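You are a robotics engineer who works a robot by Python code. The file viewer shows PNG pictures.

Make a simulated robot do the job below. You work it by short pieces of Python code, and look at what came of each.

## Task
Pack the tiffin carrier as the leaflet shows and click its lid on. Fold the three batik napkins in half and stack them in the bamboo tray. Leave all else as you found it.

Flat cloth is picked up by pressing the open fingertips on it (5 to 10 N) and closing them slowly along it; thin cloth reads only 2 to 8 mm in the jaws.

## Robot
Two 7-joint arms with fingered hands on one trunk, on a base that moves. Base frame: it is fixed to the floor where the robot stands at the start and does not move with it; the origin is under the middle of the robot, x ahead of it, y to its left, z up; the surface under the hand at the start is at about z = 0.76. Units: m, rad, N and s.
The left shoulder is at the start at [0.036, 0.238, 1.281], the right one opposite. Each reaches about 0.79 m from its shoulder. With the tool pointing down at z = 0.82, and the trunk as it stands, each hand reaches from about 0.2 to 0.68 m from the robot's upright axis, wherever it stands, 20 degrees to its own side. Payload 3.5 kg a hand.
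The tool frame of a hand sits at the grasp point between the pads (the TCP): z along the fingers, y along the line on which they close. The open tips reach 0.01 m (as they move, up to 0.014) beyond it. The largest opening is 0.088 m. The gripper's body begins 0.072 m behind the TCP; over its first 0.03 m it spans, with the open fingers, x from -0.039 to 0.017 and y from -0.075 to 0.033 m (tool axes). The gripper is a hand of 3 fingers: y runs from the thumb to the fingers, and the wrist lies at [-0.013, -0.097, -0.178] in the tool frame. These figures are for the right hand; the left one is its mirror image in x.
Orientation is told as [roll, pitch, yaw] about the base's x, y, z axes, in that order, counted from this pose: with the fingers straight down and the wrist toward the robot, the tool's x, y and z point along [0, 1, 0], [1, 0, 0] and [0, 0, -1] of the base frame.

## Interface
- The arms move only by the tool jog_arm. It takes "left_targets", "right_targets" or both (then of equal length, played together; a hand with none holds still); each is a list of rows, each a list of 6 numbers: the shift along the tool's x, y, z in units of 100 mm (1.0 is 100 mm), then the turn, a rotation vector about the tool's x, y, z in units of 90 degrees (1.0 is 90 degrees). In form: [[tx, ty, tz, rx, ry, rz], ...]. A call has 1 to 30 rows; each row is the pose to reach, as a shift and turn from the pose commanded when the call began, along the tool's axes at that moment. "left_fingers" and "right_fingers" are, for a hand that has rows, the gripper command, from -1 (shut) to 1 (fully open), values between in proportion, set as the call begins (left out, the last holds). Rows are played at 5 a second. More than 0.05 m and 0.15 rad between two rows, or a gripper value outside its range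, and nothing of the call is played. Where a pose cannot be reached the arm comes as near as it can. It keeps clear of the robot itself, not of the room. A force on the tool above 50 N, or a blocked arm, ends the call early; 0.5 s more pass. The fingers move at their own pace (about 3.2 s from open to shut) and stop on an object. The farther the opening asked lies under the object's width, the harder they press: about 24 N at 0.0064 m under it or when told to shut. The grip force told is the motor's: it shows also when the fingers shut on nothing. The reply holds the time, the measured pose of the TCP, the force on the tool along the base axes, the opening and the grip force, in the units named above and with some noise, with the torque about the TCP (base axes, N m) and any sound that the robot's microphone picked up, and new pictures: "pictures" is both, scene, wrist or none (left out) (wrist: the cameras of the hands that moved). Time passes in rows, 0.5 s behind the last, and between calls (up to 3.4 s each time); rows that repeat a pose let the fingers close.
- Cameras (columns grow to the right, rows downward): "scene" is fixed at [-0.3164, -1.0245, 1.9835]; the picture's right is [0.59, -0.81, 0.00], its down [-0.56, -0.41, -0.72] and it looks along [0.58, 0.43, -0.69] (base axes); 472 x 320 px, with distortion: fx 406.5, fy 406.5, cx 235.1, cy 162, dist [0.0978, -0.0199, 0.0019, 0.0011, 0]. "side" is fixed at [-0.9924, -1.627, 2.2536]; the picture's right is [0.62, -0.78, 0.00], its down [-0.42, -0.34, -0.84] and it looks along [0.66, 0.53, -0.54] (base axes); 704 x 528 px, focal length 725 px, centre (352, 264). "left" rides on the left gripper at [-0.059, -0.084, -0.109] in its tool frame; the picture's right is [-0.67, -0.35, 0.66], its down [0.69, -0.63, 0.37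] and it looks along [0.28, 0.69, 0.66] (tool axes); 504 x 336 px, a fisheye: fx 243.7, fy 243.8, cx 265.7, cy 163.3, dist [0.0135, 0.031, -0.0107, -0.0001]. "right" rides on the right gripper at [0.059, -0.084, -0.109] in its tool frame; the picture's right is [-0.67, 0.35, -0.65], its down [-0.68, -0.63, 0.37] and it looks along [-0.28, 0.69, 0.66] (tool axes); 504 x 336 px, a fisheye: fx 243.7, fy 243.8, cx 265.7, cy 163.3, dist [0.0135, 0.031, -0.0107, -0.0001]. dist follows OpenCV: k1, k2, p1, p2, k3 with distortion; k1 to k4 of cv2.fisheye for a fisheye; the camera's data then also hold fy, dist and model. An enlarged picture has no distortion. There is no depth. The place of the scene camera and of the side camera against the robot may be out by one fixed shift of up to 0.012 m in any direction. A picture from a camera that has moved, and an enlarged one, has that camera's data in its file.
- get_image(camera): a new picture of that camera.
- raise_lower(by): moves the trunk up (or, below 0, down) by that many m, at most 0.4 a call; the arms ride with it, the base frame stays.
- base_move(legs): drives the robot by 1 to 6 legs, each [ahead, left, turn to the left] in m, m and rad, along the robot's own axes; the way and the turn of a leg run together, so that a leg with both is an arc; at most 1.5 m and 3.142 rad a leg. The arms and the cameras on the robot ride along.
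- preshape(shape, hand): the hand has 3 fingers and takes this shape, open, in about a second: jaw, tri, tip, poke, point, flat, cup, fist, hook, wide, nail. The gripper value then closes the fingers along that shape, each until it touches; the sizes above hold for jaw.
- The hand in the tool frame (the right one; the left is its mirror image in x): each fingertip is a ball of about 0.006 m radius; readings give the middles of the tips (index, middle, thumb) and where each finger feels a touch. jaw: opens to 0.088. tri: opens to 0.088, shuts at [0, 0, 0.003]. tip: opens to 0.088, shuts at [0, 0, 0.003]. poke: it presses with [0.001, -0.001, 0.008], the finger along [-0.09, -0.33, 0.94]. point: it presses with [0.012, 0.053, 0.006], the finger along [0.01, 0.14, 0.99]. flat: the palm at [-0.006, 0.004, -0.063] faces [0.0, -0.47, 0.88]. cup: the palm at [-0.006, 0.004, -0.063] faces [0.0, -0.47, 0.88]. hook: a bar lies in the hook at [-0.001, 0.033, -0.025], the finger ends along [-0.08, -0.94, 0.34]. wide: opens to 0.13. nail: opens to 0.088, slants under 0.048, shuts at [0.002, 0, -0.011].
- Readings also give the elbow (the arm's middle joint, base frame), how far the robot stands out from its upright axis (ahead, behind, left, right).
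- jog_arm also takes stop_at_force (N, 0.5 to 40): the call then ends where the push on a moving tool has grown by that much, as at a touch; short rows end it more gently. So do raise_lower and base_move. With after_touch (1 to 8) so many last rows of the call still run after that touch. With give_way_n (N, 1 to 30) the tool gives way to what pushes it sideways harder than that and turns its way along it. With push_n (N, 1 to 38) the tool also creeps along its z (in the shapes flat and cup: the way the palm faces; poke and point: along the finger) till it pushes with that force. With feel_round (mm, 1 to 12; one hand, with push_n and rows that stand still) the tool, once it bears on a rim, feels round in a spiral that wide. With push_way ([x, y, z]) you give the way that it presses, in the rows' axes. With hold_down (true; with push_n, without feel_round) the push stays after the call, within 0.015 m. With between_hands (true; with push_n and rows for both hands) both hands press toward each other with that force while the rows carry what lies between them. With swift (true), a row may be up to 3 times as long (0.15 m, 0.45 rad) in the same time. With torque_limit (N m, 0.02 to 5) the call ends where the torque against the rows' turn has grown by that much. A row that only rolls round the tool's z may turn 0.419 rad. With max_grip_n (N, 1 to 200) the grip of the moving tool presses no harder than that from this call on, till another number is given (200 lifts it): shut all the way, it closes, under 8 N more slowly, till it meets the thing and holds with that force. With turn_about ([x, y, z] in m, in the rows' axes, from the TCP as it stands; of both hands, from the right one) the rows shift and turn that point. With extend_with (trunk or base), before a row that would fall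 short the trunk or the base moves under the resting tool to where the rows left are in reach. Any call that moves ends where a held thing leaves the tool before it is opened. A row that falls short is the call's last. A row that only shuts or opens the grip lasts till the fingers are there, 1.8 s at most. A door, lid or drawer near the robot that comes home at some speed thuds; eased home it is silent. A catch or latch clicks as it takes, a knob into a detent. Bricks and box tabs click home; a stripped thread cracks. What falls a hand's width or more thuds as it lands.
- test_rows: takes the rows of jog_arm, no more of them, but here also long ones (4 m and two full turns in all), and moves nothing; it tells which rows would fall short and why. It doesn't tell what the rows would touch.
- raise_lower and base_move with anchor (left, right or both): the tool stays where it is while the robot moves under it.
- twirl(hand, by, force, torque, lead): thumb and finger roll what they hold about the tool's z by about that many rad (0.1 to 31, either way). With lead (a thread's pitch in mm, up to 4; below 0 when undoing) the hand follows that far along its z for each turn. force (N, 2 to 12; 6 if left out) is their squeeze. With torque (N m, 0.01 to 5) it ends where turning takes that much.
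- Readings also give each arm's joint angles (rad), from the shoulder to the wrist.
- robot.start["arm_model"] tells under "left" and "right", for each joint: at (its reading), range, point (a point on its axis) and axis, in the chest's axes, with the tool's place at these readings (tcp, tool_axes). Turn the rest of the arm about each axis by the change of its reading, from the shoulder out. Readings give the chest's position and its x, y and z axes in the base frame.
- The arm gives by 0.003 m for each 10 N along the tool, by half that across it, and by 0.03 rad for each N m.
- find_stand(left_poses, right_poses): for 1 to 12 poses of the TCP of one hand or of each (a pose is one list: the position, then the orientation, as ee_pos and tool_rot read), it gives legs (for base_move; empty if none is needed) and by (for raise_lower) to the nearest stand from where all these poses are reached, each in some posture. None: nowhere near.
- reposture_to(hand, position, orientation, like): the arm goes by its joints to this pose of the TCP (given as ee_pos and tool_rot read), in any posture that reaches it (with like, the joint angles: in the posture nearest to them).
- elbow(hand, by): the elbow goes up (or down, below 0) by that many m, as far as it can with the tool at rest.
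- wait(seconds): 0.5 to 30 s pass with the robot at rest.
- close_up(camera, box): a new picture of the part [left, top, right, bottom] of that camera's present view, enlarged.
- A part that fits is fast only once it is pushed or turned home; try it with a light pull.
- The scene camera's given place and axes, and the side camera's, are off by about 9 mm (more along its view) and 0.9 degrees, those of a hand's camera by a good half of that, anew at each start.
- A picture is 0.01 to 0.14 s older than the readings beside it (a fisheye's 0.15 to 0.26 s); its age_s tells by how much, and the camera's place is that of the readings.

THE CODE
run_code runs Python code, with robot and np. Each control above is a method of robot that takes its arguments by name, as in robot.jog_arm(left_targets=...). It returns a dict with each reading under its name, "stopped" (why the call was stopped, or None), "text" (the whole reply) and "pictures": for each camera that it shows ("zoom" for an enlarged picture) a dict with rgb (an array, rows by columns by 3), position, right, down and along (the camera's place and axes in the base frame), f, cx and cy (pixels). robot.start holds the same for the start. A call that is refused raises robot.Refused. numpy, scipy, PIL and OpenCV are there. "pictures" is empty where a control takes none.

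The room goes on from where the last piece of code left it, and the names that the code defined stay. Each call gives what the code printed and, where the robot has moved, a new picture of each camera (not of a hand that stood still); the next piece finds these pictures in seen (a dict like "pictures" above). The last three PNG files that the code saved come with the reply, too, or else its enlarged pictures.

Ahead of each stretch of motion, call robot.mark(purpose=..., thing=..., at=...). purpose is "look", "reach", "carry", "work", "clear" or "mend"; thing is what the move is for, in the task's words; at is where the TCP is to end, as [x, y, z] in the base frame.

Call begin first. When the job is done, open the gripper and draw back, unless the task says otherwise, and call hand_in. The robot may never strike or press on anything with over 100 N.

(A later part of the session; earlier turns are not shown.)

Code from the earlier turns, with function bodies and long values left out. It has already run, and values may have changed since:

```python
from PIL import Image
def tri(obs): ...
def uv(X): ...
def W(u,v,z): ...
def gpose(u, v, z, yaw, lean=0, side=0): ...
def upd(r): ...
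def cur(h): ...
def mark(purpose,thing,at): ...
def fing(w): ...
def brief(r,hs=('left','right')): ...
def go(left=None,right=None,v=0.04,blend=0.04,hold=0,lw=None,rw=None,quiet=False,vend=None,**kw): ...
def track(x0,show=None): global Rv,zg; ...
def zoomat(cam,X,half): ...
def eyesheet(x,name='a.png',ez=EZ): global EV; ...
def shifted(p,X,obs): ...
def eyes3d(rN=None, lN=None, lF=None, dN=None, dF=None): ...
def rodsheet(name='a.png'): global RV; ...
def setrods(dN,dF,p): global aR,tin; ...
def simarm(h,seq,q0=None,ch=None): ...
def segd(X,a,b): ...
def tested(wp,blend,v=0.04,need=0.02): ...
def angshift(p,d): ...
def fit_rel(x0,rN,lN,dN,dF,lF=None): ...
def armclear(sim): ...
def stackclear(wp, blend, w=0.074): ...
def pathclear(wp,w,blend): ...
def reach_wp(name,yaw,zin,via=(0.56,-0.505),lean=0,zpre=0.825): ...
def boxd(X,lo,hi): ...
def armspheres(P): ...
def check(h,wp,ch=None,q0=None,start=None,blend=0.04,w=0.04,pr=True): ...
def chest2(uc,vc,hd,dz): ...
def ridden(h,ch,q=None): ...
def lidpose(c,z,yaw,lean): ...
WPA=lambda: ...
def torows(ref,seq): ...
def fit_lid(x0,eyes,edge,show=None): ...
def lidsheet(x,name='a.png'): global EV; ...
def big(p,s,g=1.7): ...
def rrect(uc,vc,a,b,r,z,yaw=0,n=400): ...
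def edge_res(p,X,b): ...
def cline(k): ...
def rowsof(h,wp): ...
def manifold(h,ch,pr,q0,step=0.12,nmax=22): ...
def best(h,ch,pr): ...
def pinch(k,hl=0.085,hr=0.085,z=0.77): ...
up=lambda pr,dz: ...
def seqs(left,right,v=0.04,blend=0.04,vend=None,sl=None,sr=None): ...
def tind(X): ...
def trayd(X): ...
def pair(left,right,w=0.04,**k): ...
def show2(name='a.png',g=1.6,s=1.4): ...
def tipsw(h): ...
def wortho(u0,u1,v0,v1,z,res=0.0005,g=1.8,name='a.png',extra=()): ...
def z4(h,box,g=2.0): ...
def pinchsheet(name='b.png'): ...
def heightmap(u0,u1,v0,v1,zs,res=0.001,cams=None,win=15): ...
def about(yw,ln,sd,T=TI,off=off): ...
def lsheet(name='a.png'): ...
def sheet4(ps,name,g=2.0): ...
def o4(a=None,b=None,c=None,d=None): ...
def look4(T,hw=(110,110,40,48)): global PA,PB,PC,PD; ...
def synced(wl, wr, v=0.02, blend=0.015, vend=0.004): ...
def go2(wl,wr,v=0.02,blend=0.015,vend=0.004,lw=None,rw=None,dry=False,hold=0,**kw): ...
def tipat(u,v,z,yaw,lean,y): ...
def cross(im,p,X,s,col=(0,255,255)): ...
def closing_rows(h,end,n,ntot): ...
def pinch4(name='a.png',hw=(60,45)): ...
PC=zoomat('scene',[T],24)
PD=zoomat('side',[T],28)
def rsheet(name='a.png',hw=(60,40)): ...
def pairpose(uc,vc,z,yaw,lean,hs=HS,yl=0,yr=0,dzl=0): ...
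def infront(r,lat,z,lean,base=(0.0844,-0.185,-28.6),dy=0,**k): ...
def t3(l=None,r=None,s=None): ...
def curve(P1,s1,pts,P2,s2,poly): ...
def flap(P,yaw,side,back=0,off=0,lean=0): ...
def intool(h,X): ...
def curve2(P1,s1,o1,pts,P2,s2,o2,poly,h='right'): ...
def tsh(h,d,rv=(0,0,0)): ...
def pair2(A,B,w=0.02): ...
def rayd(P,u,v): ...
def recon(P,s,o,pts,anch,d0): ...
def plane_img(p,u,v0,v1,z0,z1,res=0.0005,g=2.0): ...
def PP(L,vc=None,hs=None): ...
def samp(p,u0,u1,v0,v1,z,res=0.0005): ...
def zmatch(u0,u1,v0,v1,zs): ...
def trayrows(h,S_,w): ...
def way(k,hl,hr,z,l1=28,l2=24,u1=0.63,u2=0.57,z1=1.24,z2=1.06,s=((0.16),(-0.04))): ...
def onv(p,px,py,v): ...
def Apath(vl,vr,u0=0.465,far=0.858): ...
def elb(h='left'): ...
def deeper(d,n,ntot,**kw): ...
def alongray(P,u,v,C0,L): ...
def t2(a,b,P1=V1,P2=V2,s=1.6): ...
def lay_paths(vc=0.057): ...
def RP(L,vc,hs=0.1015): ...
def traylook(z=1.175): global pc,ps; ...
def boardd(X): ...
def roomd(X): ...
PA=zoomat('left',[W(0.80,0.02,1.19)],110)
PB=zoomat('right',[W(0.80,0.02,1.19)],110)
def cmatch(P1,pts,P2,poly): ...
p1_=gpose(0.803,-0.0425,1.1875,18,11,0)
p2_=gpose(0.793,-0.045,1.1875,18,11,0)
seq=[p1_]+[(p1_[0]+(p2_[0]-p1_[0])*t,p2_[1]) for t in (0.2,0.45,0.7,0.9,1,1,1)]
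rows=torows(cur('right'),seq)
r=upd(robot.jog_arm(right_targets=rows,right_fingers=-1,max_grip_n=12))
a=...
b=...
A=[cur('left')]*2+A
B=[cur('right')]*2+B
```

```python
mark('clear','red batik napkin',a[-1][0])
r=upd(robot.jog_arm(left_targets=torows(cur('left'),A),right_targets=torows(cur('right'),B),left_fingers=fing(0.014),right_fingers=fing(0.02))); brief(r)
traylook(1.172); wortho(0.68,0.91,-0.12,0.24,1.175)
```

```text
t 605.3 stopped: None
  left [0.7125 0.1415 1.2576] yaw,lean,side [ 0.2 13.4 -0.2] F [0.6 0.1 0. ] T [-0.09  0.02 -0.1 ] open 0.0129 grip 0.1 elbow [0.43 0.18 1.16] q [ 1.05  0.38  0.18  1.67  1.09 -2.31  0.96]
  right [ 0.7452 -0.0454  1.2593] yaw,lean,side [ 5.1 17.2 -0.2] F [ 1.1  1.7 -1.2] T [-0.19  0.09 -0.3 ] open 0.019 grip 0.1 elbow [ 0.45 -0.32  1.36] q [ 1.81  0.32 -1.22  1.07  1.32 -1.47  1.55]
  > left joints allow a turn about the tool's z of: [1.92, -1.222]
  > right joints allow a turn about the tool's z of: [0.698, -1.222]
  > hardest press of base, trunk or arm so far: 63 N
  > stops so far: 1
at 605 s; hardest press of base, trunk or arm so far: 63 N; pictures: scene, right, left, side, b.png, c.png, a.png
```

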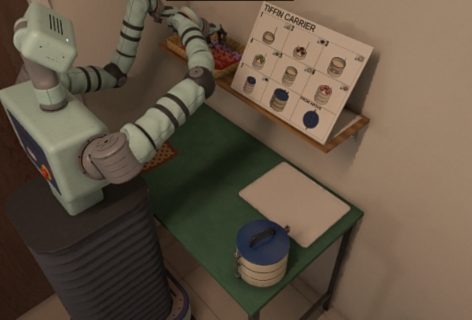

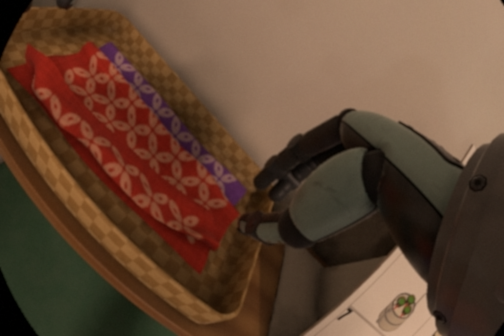

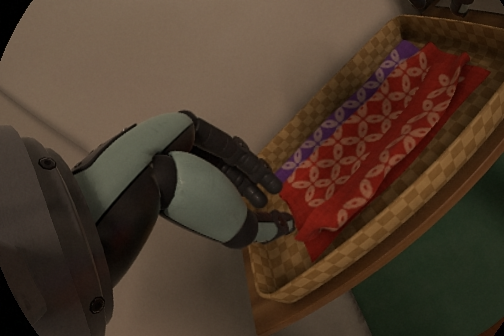

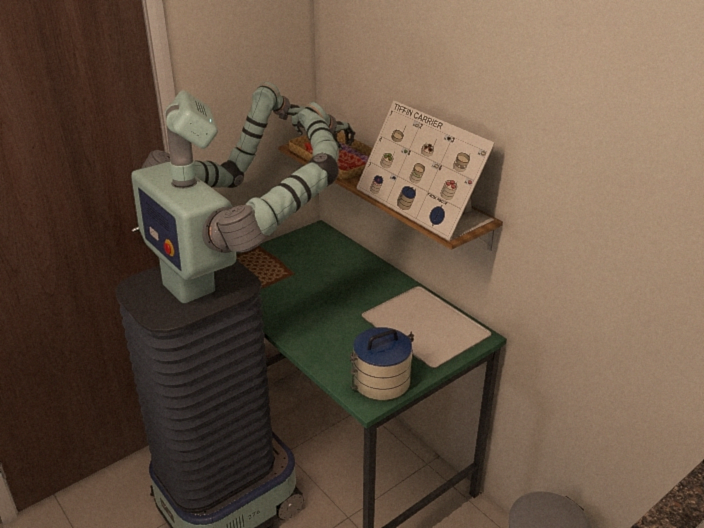

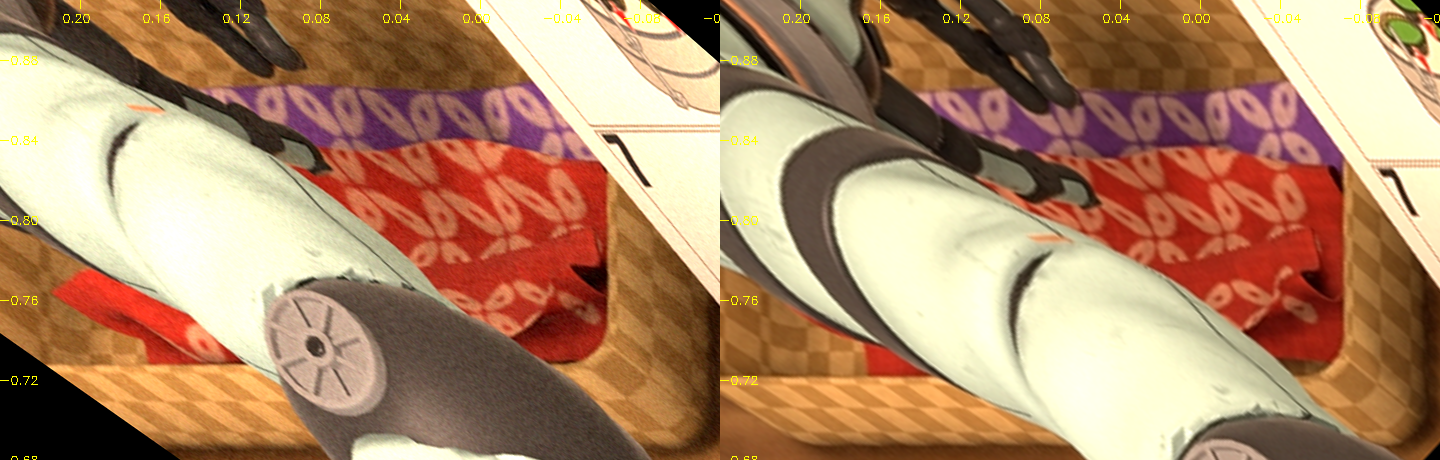

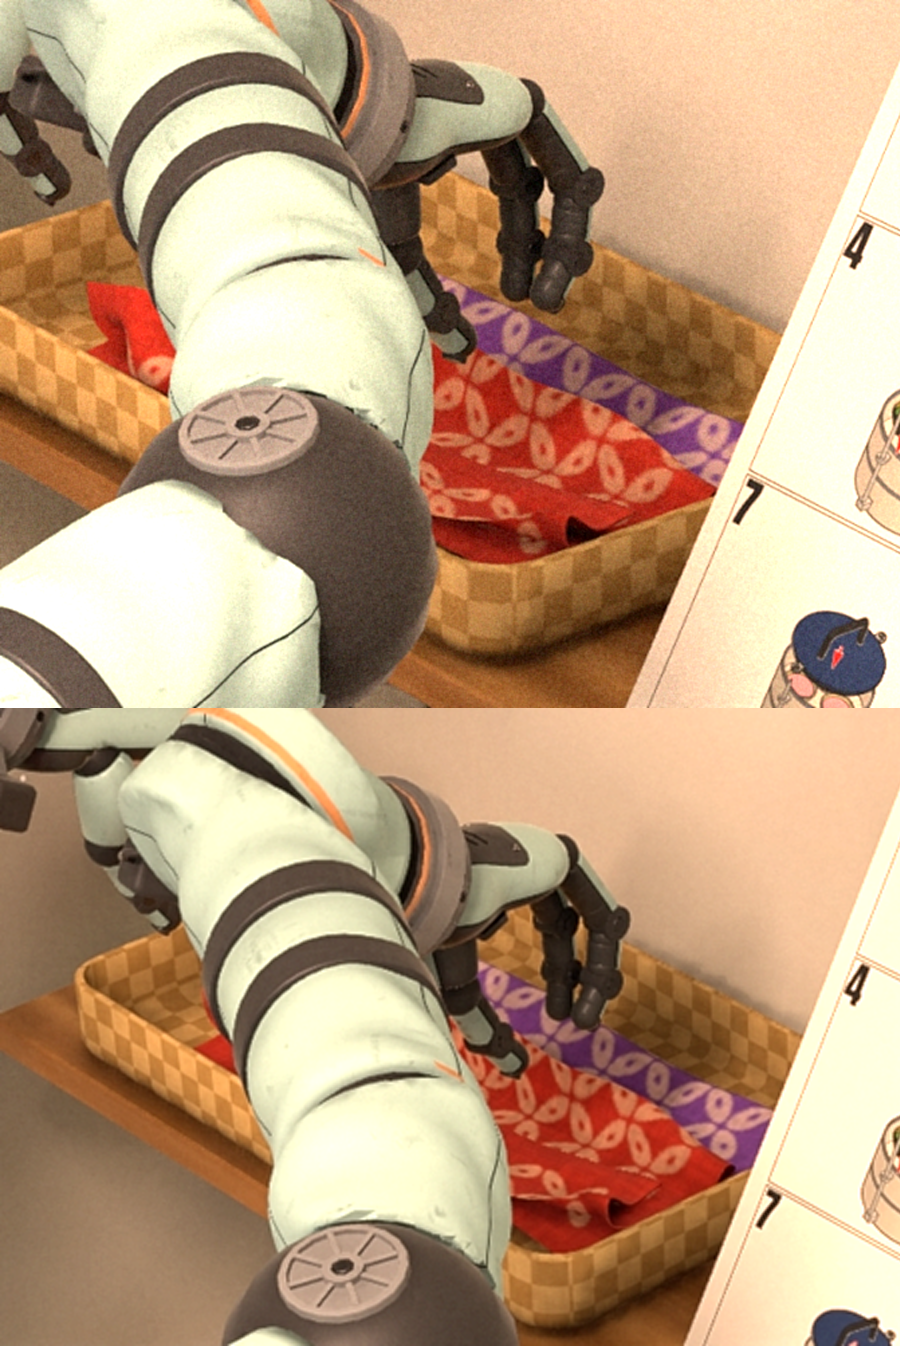

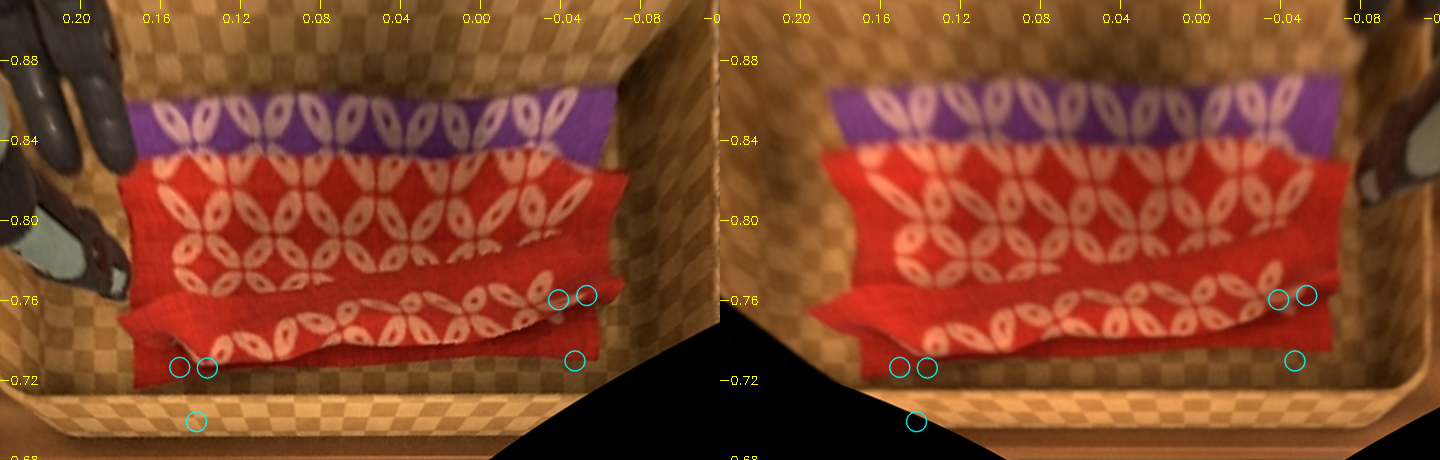

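```python
look4(W(0.745,0.145,1.185),(60,45,14,14))
QA,QB,QC,QD=PA,PB,PC,PD
import shutil; shutil.copy('a.png','c.png')
PA=zoomat('left',[W(0.775,-0.03,1.18)],40); PB=zoomat('right',[W(0.775,-0.03,1.18)],60); PC=zoomat('scene',[W(0.775,-0.03,1.18)],14); PD=zoomat('side',[W(0.775,-0.03,1.18)],14)
Image.fromarray(np.hstack([big(PA,1.4,2.2),big(PB,1.4,2.2)])).save('a.png')
Image.fromarray(np.vstack([big(PC,2,2.0)[:,:944],big(PD,1.341,2.0)[:,:944]])).save('b.png')
Image.fromarray(np.hstack([big(QA,1.4,2.2),big(QB,1.4,2.2)])).save('c.png')
```

```text
at 605 s; hardest press of base, trunk or arm so far: 63 N; pictures: a.png, b.png, c.png
```

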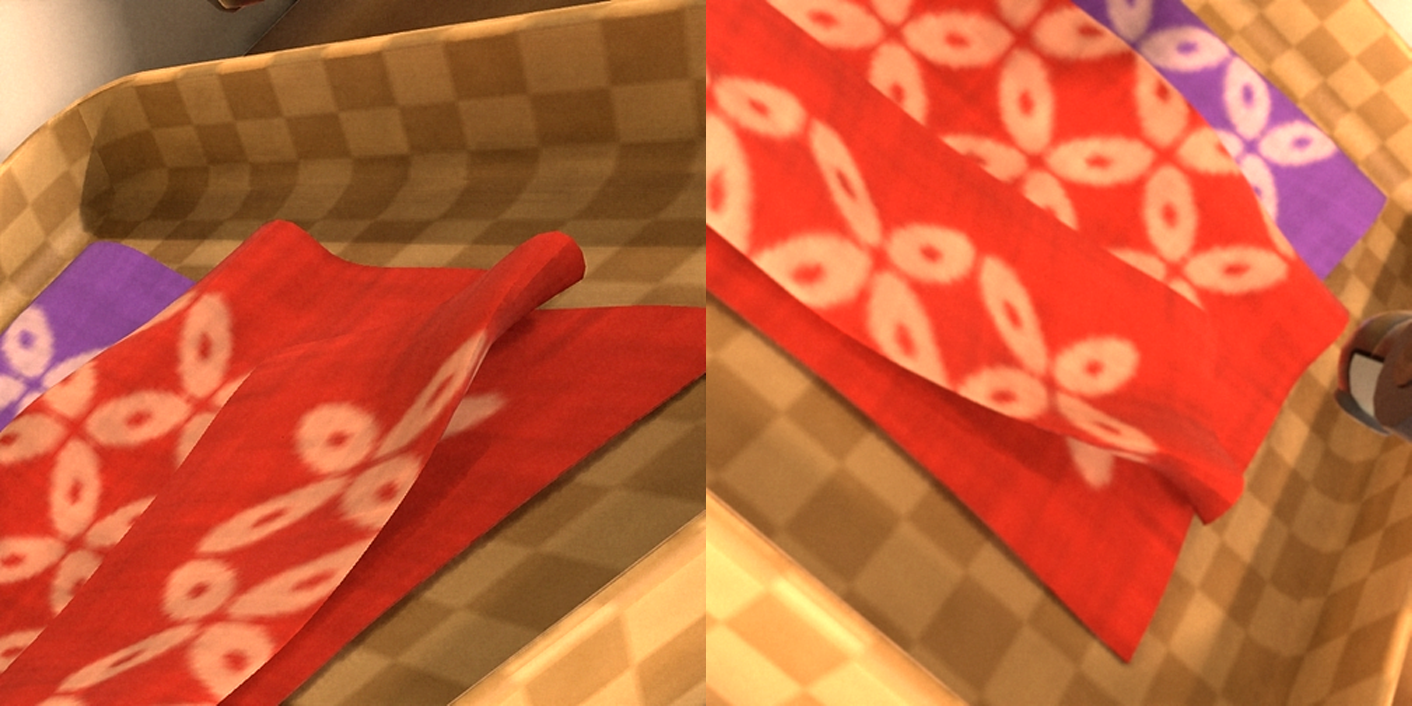

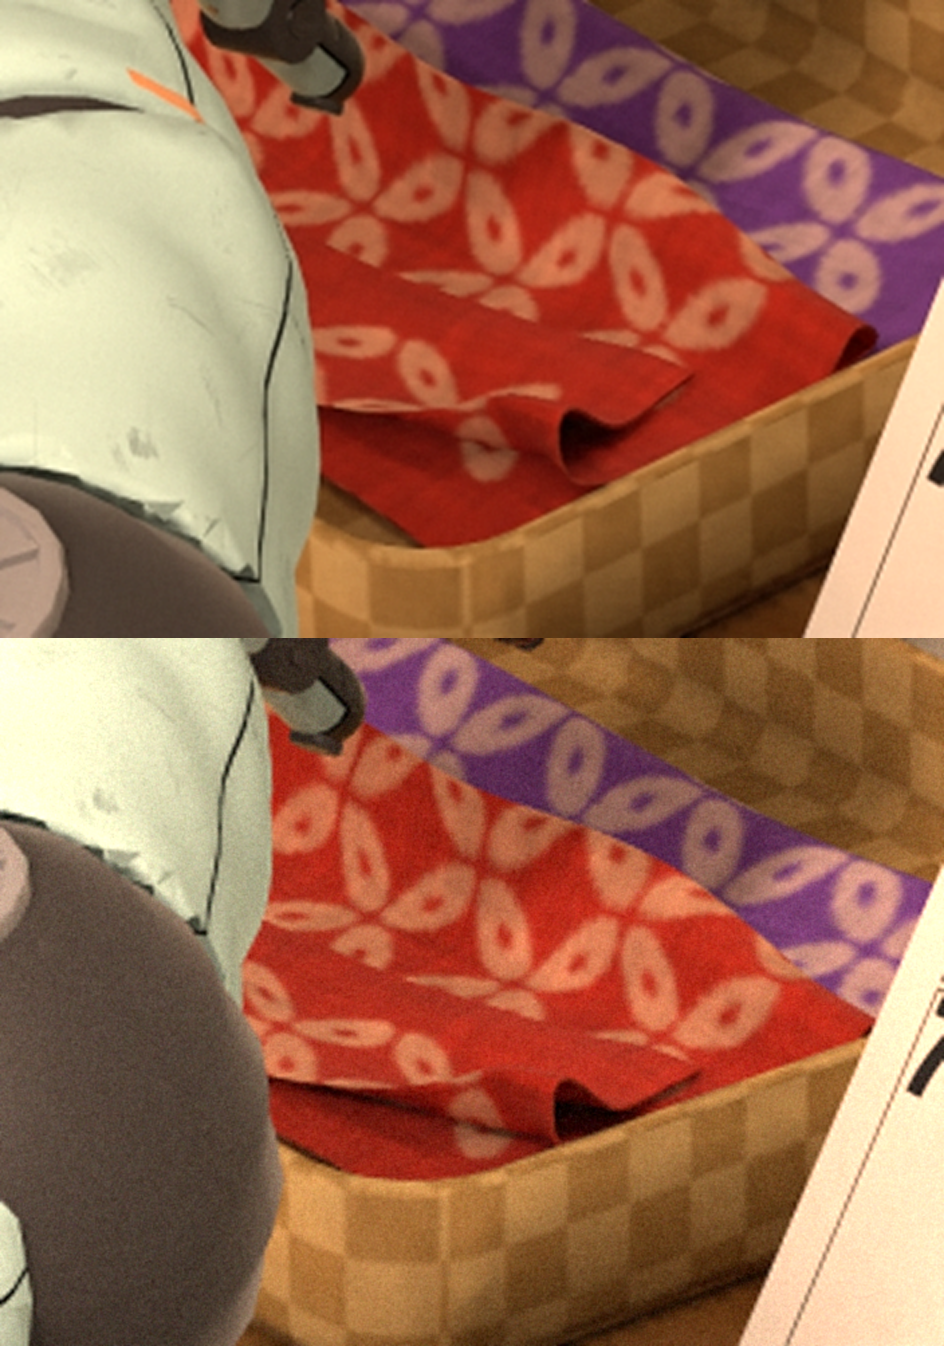

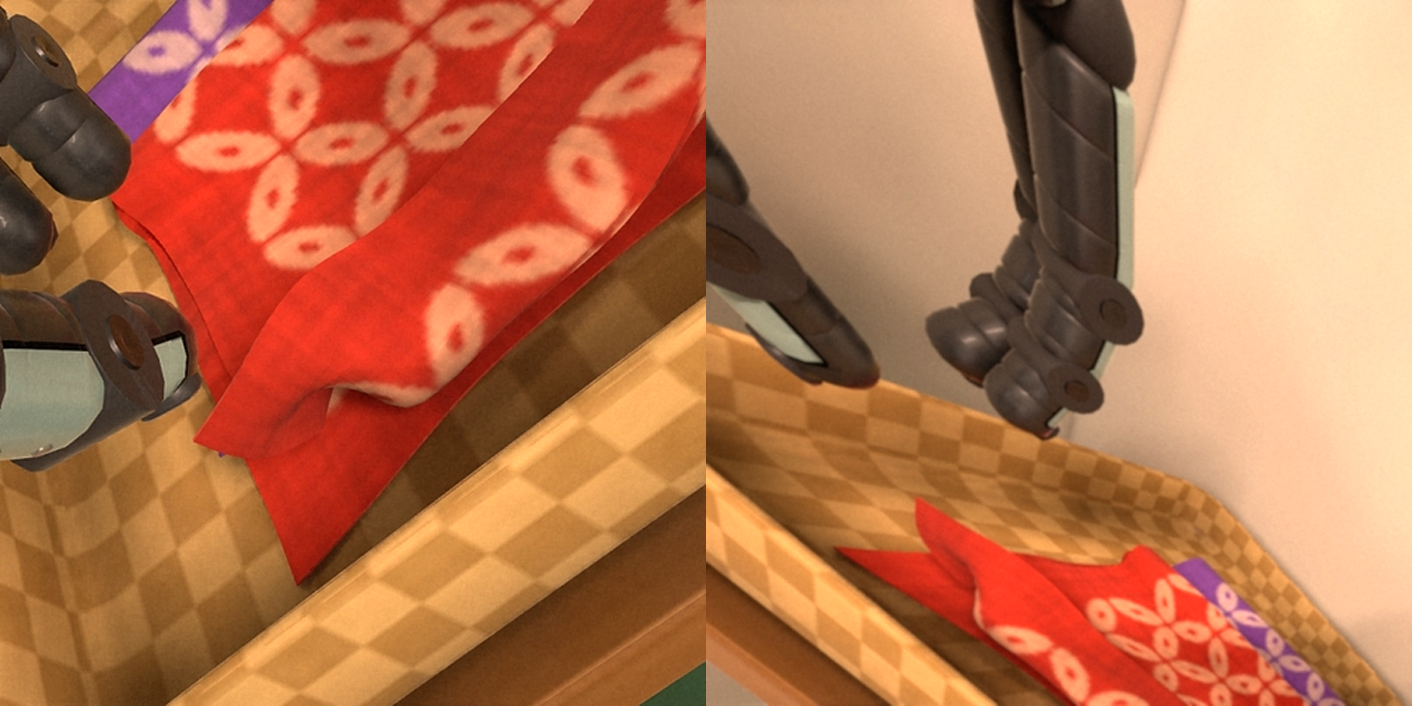

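```python
X,e=tri([(QA,193/1.4,440/1.4),(QB,(917-706)/1.4,497/1.4)]); print('LT',uv(X).round(4),e)
X,e=tri([(QA,298/1.4,585/1.4),(QB,(835-706)/1.4,548/1.4)]); print('BL',uv(X).round(4),e)
X,e=tri([(QA,280/1.4,152/1.4),(QB,(1168-706)/1.4,620/1.4)]); print('top r3c1?',uv(X).round(4),e)
pl_=[((x-706)/1.4,y/1.4) for x,y in [(917,497),(965,525),(1010,548),(1060,590),(1100,640),(1150,700)]]
cmatch(QA,[(x/1.4,y/1.4) for x,y in [(245,350),(300,275),(360,240),(440,175)]],QB,pl_)
print('RT',o4(None,(1205,310),(692,373),(698,1070)))
print('flap r1c1',o4((358,472),(1052,385),None,None))
print('top r3c1',o4((200,410),(1173,270),(665,330),(668,1035)))
print('top r3.5',o4((75,428),(1175,152),(612,215),(620,915)))
print('BR',o4(None,(1128,662),None,None) if 0 else '')
pr_=[((x-706)/1.4,y/1.4) for x,y in [(830,60),(900,105),(950,145),(1030,200),(1105,250),(1170,290),(1205,310)]]
cmatch(PC,[(x/2,y/2) for x,y in [(660,360),(590,335),(500,305),(400,272)]],PB,pr_)
cmatch(PA,[(x/1.4,y/1.4) for x,y in [(255,368),(175,470),(90,575)]],PB,pr_)
```

```text
LT [0.7349 0.1707 1.1965] [0.0017, 0.0017]
BL [0.7242 0.1792 1.1647] [0.0017, 0.0017]
top r3c1? [0.8049 0.1429 1.1689] [0.0028, 0.0028]
[175. 250.] [0.7186 0.1438 1.2198] 0.0
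[214. 196.] [0.7142 0.1282 1.2285] 0.0
[257. 171.] [0.7729 0.1387 1.1634] 0.0001
[314. 125.] [0.7582 0.1158 1.1785] 0.0
RT (array([ 0.8037, -0.0476,  1.1673]), [0.0024, 0.0014, 0.0011])
flap r1c1 (array([ 0.771 , -0.0336,  1.1617]), [0.0015, 0.0015])
top r3c1 (array([ 0.8061, -0.0367,  1.1679]), [0.0019, 0.0017, 0.0006, 0.0005])
top r3.5 (array([ 0.8118, -0.0187,  1.1816]), [0.0016, 0.0042, 0.0015, 0.0015])
BR 
[330. 180.] [ 0.8109 -0.0304  1.1579] 0.0
[295. 168.] [ 0.8064 -0.0177  1.1591] 0.0
[250. 152.] [0.803  0.0017 1.1578] 0.0
[200. 136.] [0.8021 0.027  1.1538] 0.0
[182. 263.] [ 0.7416 -0.0062  1.2215] 0.0
[125. 336.] [0.7186 0.021  1.2387] 0.0
[ 64. 411.] [0.7407 0.0252 1.2146] 0.0007
at 605 s; hardest press of base, trunk or arm so far: 63 N; pictures: none, as the robot has not moved
```

```python
e=gpose(0.744,0.153,1.186,-6,8,0)
wp=[gpose(0.742,0.152,1.222,-5,10,0),e]
check('left',wp,w=0.032,blend=0.01); print(trayrows('left',[e],0.032))
mark('mend','red batik napkin',e[0])
go(left=wp,v=0.015,blend=0.015,lw=0.032,vend=0.003)
print(tipsw('left'))
look4(W(0.745,0.15,1.185),(60,40,14,14))
```

```text
left arm {'lwall': 0.075, 'frame': 0.066} hand {'shelf': 0.011} err 0.0002 margin 0.60(j6) |q6|min 2.02 q [ 0.99  0.42  0.13  1.46  1.04 -2.02  0.7 ] elbow [0.42 0.2  1.15]
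[0.007]
t 607.6 stopped: None
  left [0.7444 0.1538 1.1865] yaw,lean,side [-6.2  8.4 -0.1] F [-0.3  0.4 -0.4] T [-0.13 -0.15  0.  ] open 0.03 grip 0.0 elbow [0.42 0.19 1.15] q [ 0.98  0.42  0.14  1.48  1.05 -2.02  0.7 ]
  > left joints allow a turn about the tool's z of: [1.396, -1.92]
  > hardest press of base, trunk or arm so far: 63 N
  > stops so far: 1
[[0.7665 0.1463 1.1856]
 [0.7671 0.1616 1.1857]
 [0.7228 0.1568 1.1805]]
at 608 s; hardest press of base, trunk or arm so far: 63 N; pictures: scene, left, side, a.png, b.png
```

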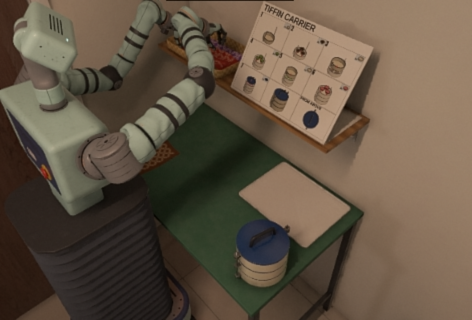

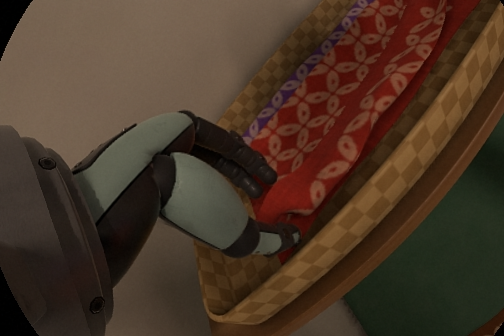

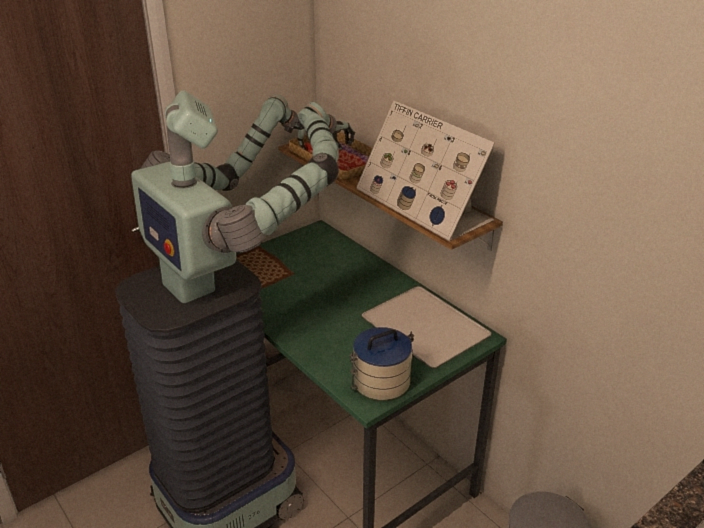

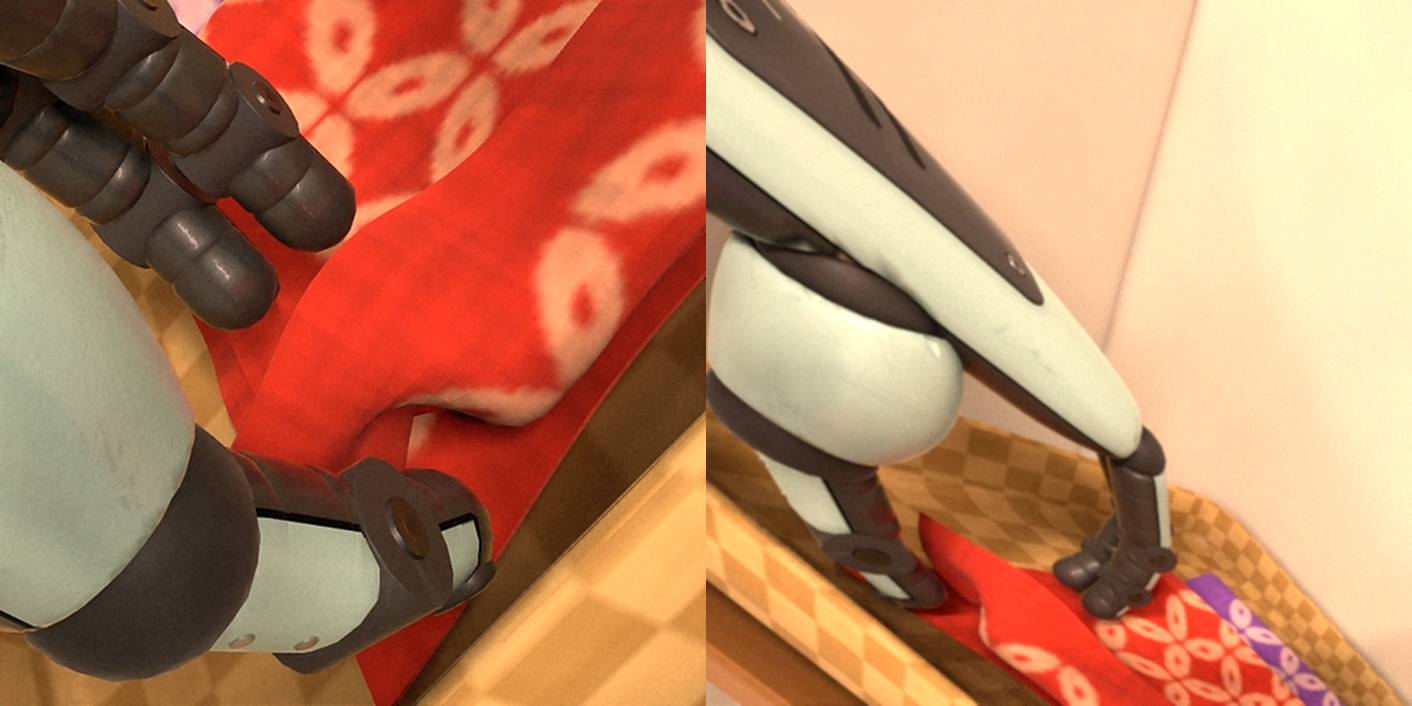

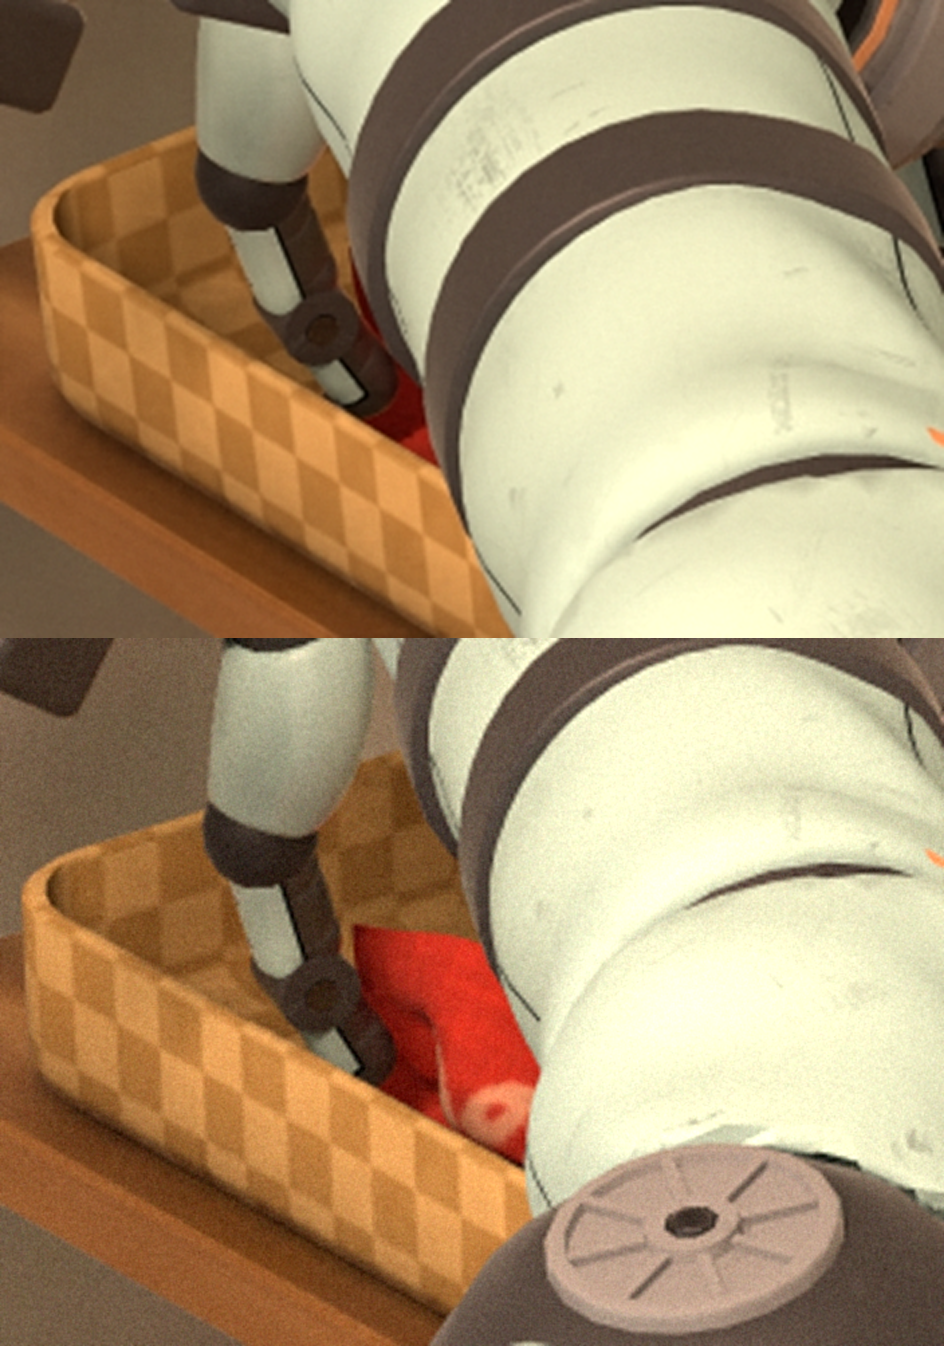

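```python
p1_=gpose(0.744,0.1545,1.183,-6,3,0); p2_=gpose(0.740,0.154,1.1835,-6,4,0)
seq=[p1_]+[(p1_[0]+(p2_[0]-p1_[0])*t,p2_[1]) for t in (0.2,0.5,0.8,1,1,1)]
rows=torows(cur('left'),seq); print(robot.test_rows(left_targets=rows)['text'].split('\n')[0])
mark('mend','red batik napkin',p2_[0])
r=upd(robot.jog_arm(left_targets=rows,left_fingers=-1,max_grip_n=12)); brief(r,['left'])
look4(W(0.745,0.15,1.185),(60,40,14,14))
```

```text
every row is in reach
t 609.5 stopped: None
  left [0.7395 0.1536 1.1834] yaw,lean,side [-5.8  3.6  0.4] F [-0.3  0.3  1.3] T [ 0.02  0.05 -0.02] open 0.0 grip 11.9 elbow [0.42 0.19 1.16] q [ 1.02  0.42  0.14  1.43  1.09 -2.13  0.75]
  > left_mean force: [-0.15, 0.34, 1.2]
  > right_mean force: [1.66, 1.34, -0.59]
  > left joints allow a turn about the tool's z of: [1.222, -1.92]
  > hardest press of base, trunk or arm so far: 63 N
  > stops so far: 1
at 610 s; hardest press of base, trunk or arm so far: 63 N; pictures: scene, left, side, a.png, b.png
```

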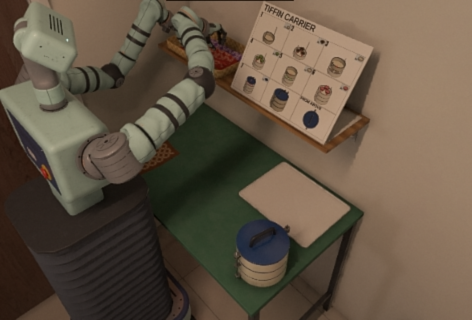

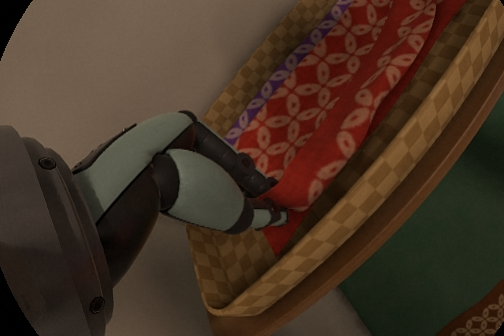

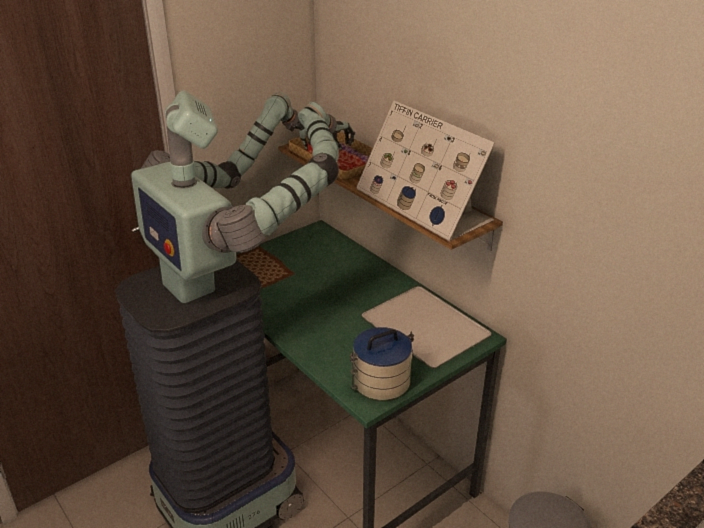

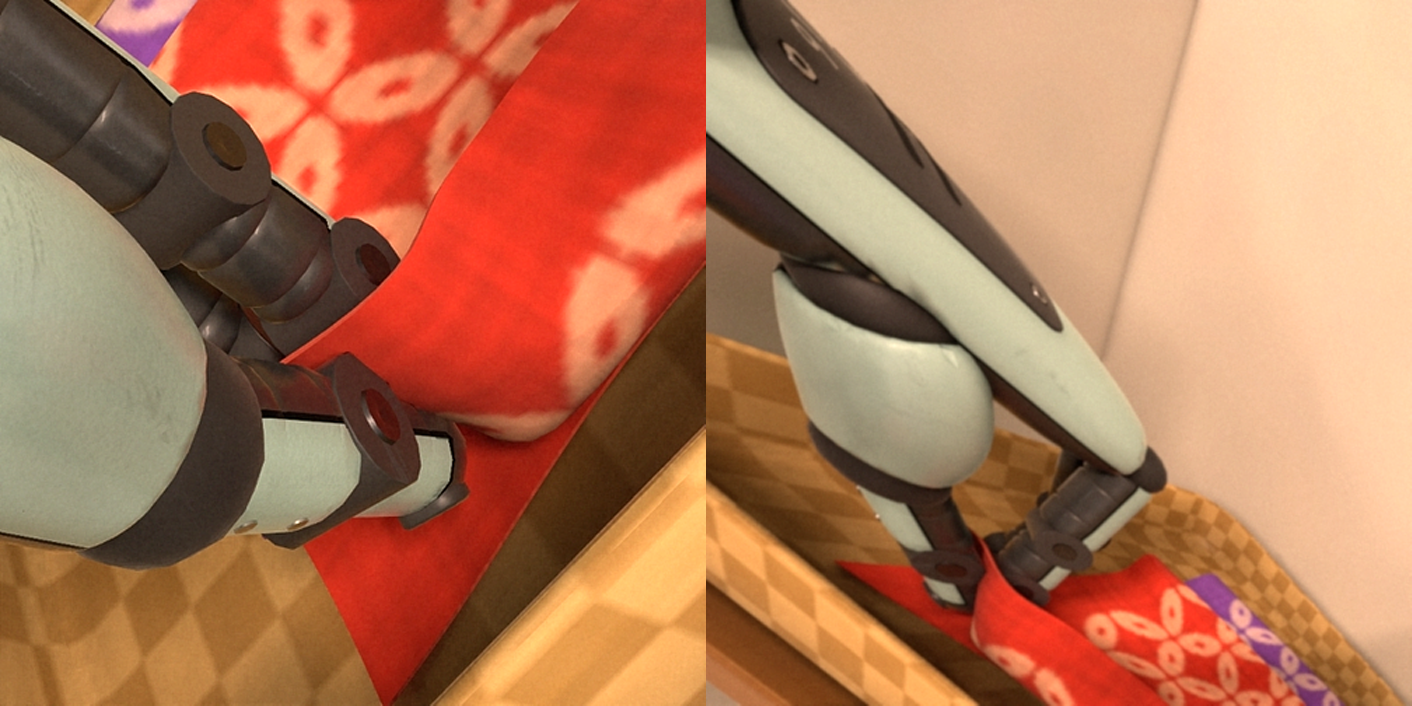

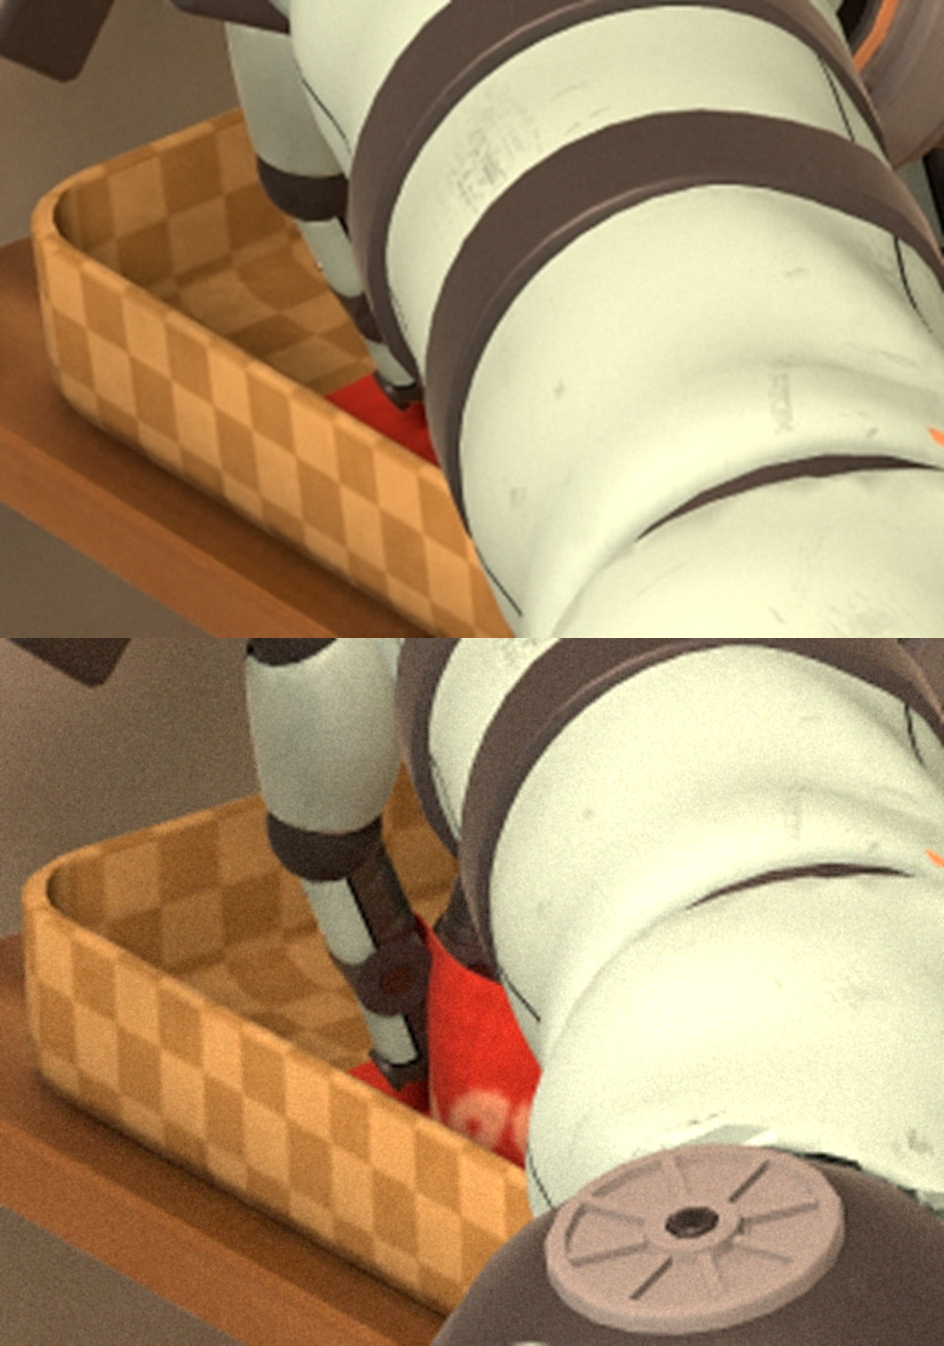

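```python
a=[gpose(0.742,0.153,1.215,-6,8,0),gpose(0.748,0.153,1.250,-6,14,0)]
b=[gpose(0.755,-0.030,1.250,12,13,0),gpose(0.763,-0.012,1.238,18,10,0)]
check('left',a,w=0.01,blend=0.008); check('right',b,w=0.036,blend=0.008)
A,B=go2(a,b,v=0.012,blend=0.008,dry=True); pair2(A,B,0.03)
mark('mend','red batik napkin',a[-1][0])
go2(a,b,v=0.012,blend=0.008,rw=0.036)
traylook(1.172)
PA=zoomat('left',[W(0.77,0.02,1.185)],90); PB=zoomat('right',[W(0.77,0.03,1.19)],130)
Image.fromarray(np.hstack([big(PA,1.4,2.2),big(PB,1.4,2.2)])).save('a.png')
```

```text
left arm {'lwall': 0.074, 'frame': 0.067} hand {'shelf': 0.016} err 0.0002 margin 0.74(j6) |q6|min 2.04 q [ 1.08  0.45  0.16  1.48  1.06 -2.04  0.71] elbow [0.43 0.2  1.18]
right arm {} hand {} err 0.0 margin 0.54(j2) |q6|min 1.25 q [ 1.81  0.14 -1.12  0.64  1.46 -1.25  0.99] elbow [ 0.44 -0.26  1.34]
9 rows; span 0.166 0.209
every row is in reach
hand gap [0.073 0.07  0.068 0.066 0.063 0.06  0.059 0.058 0.058]
t 612.1 stopped: None
  left [0.7478 0.1532 1.2502] yaw,lean,side [-5.9 13.9 -0.1] F [-0.1 -0.7  0.1] T [ 0.05 -0.05 -0.06] open 0.0 grip 12.0 elbow [0.43 0.19 1.18] q [ 1.08  0.45  0.16  1.49  1.07 -2.05  0.72]
  right [ 0.7637 -0.0115  1.238 ] yaw,lean,side [17.8 10.1 -0. ] F [ 1.  -1.4  0.3] T [0.08 0.16 0.15] open 0.0344 grip 0.1 elbow [ 0.44 -0.26  1.34] q [ 1.82  0.13 -1.11  0.64  1.45 -1.26  1.  ]
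  > left joints allow a turn about the tool's z of: [1.396, -1.571]
  > right joints allow a turn about the tool's z of: [0.349, -0.524]
  > hardest press of base, trunk or arm so far: 63 N
  > stops so far: 1
at 612 s; hardest press of base, trunk or arm so far: 63 N; pictures: scene, right, left, side, b.png, c.png, a.png
```

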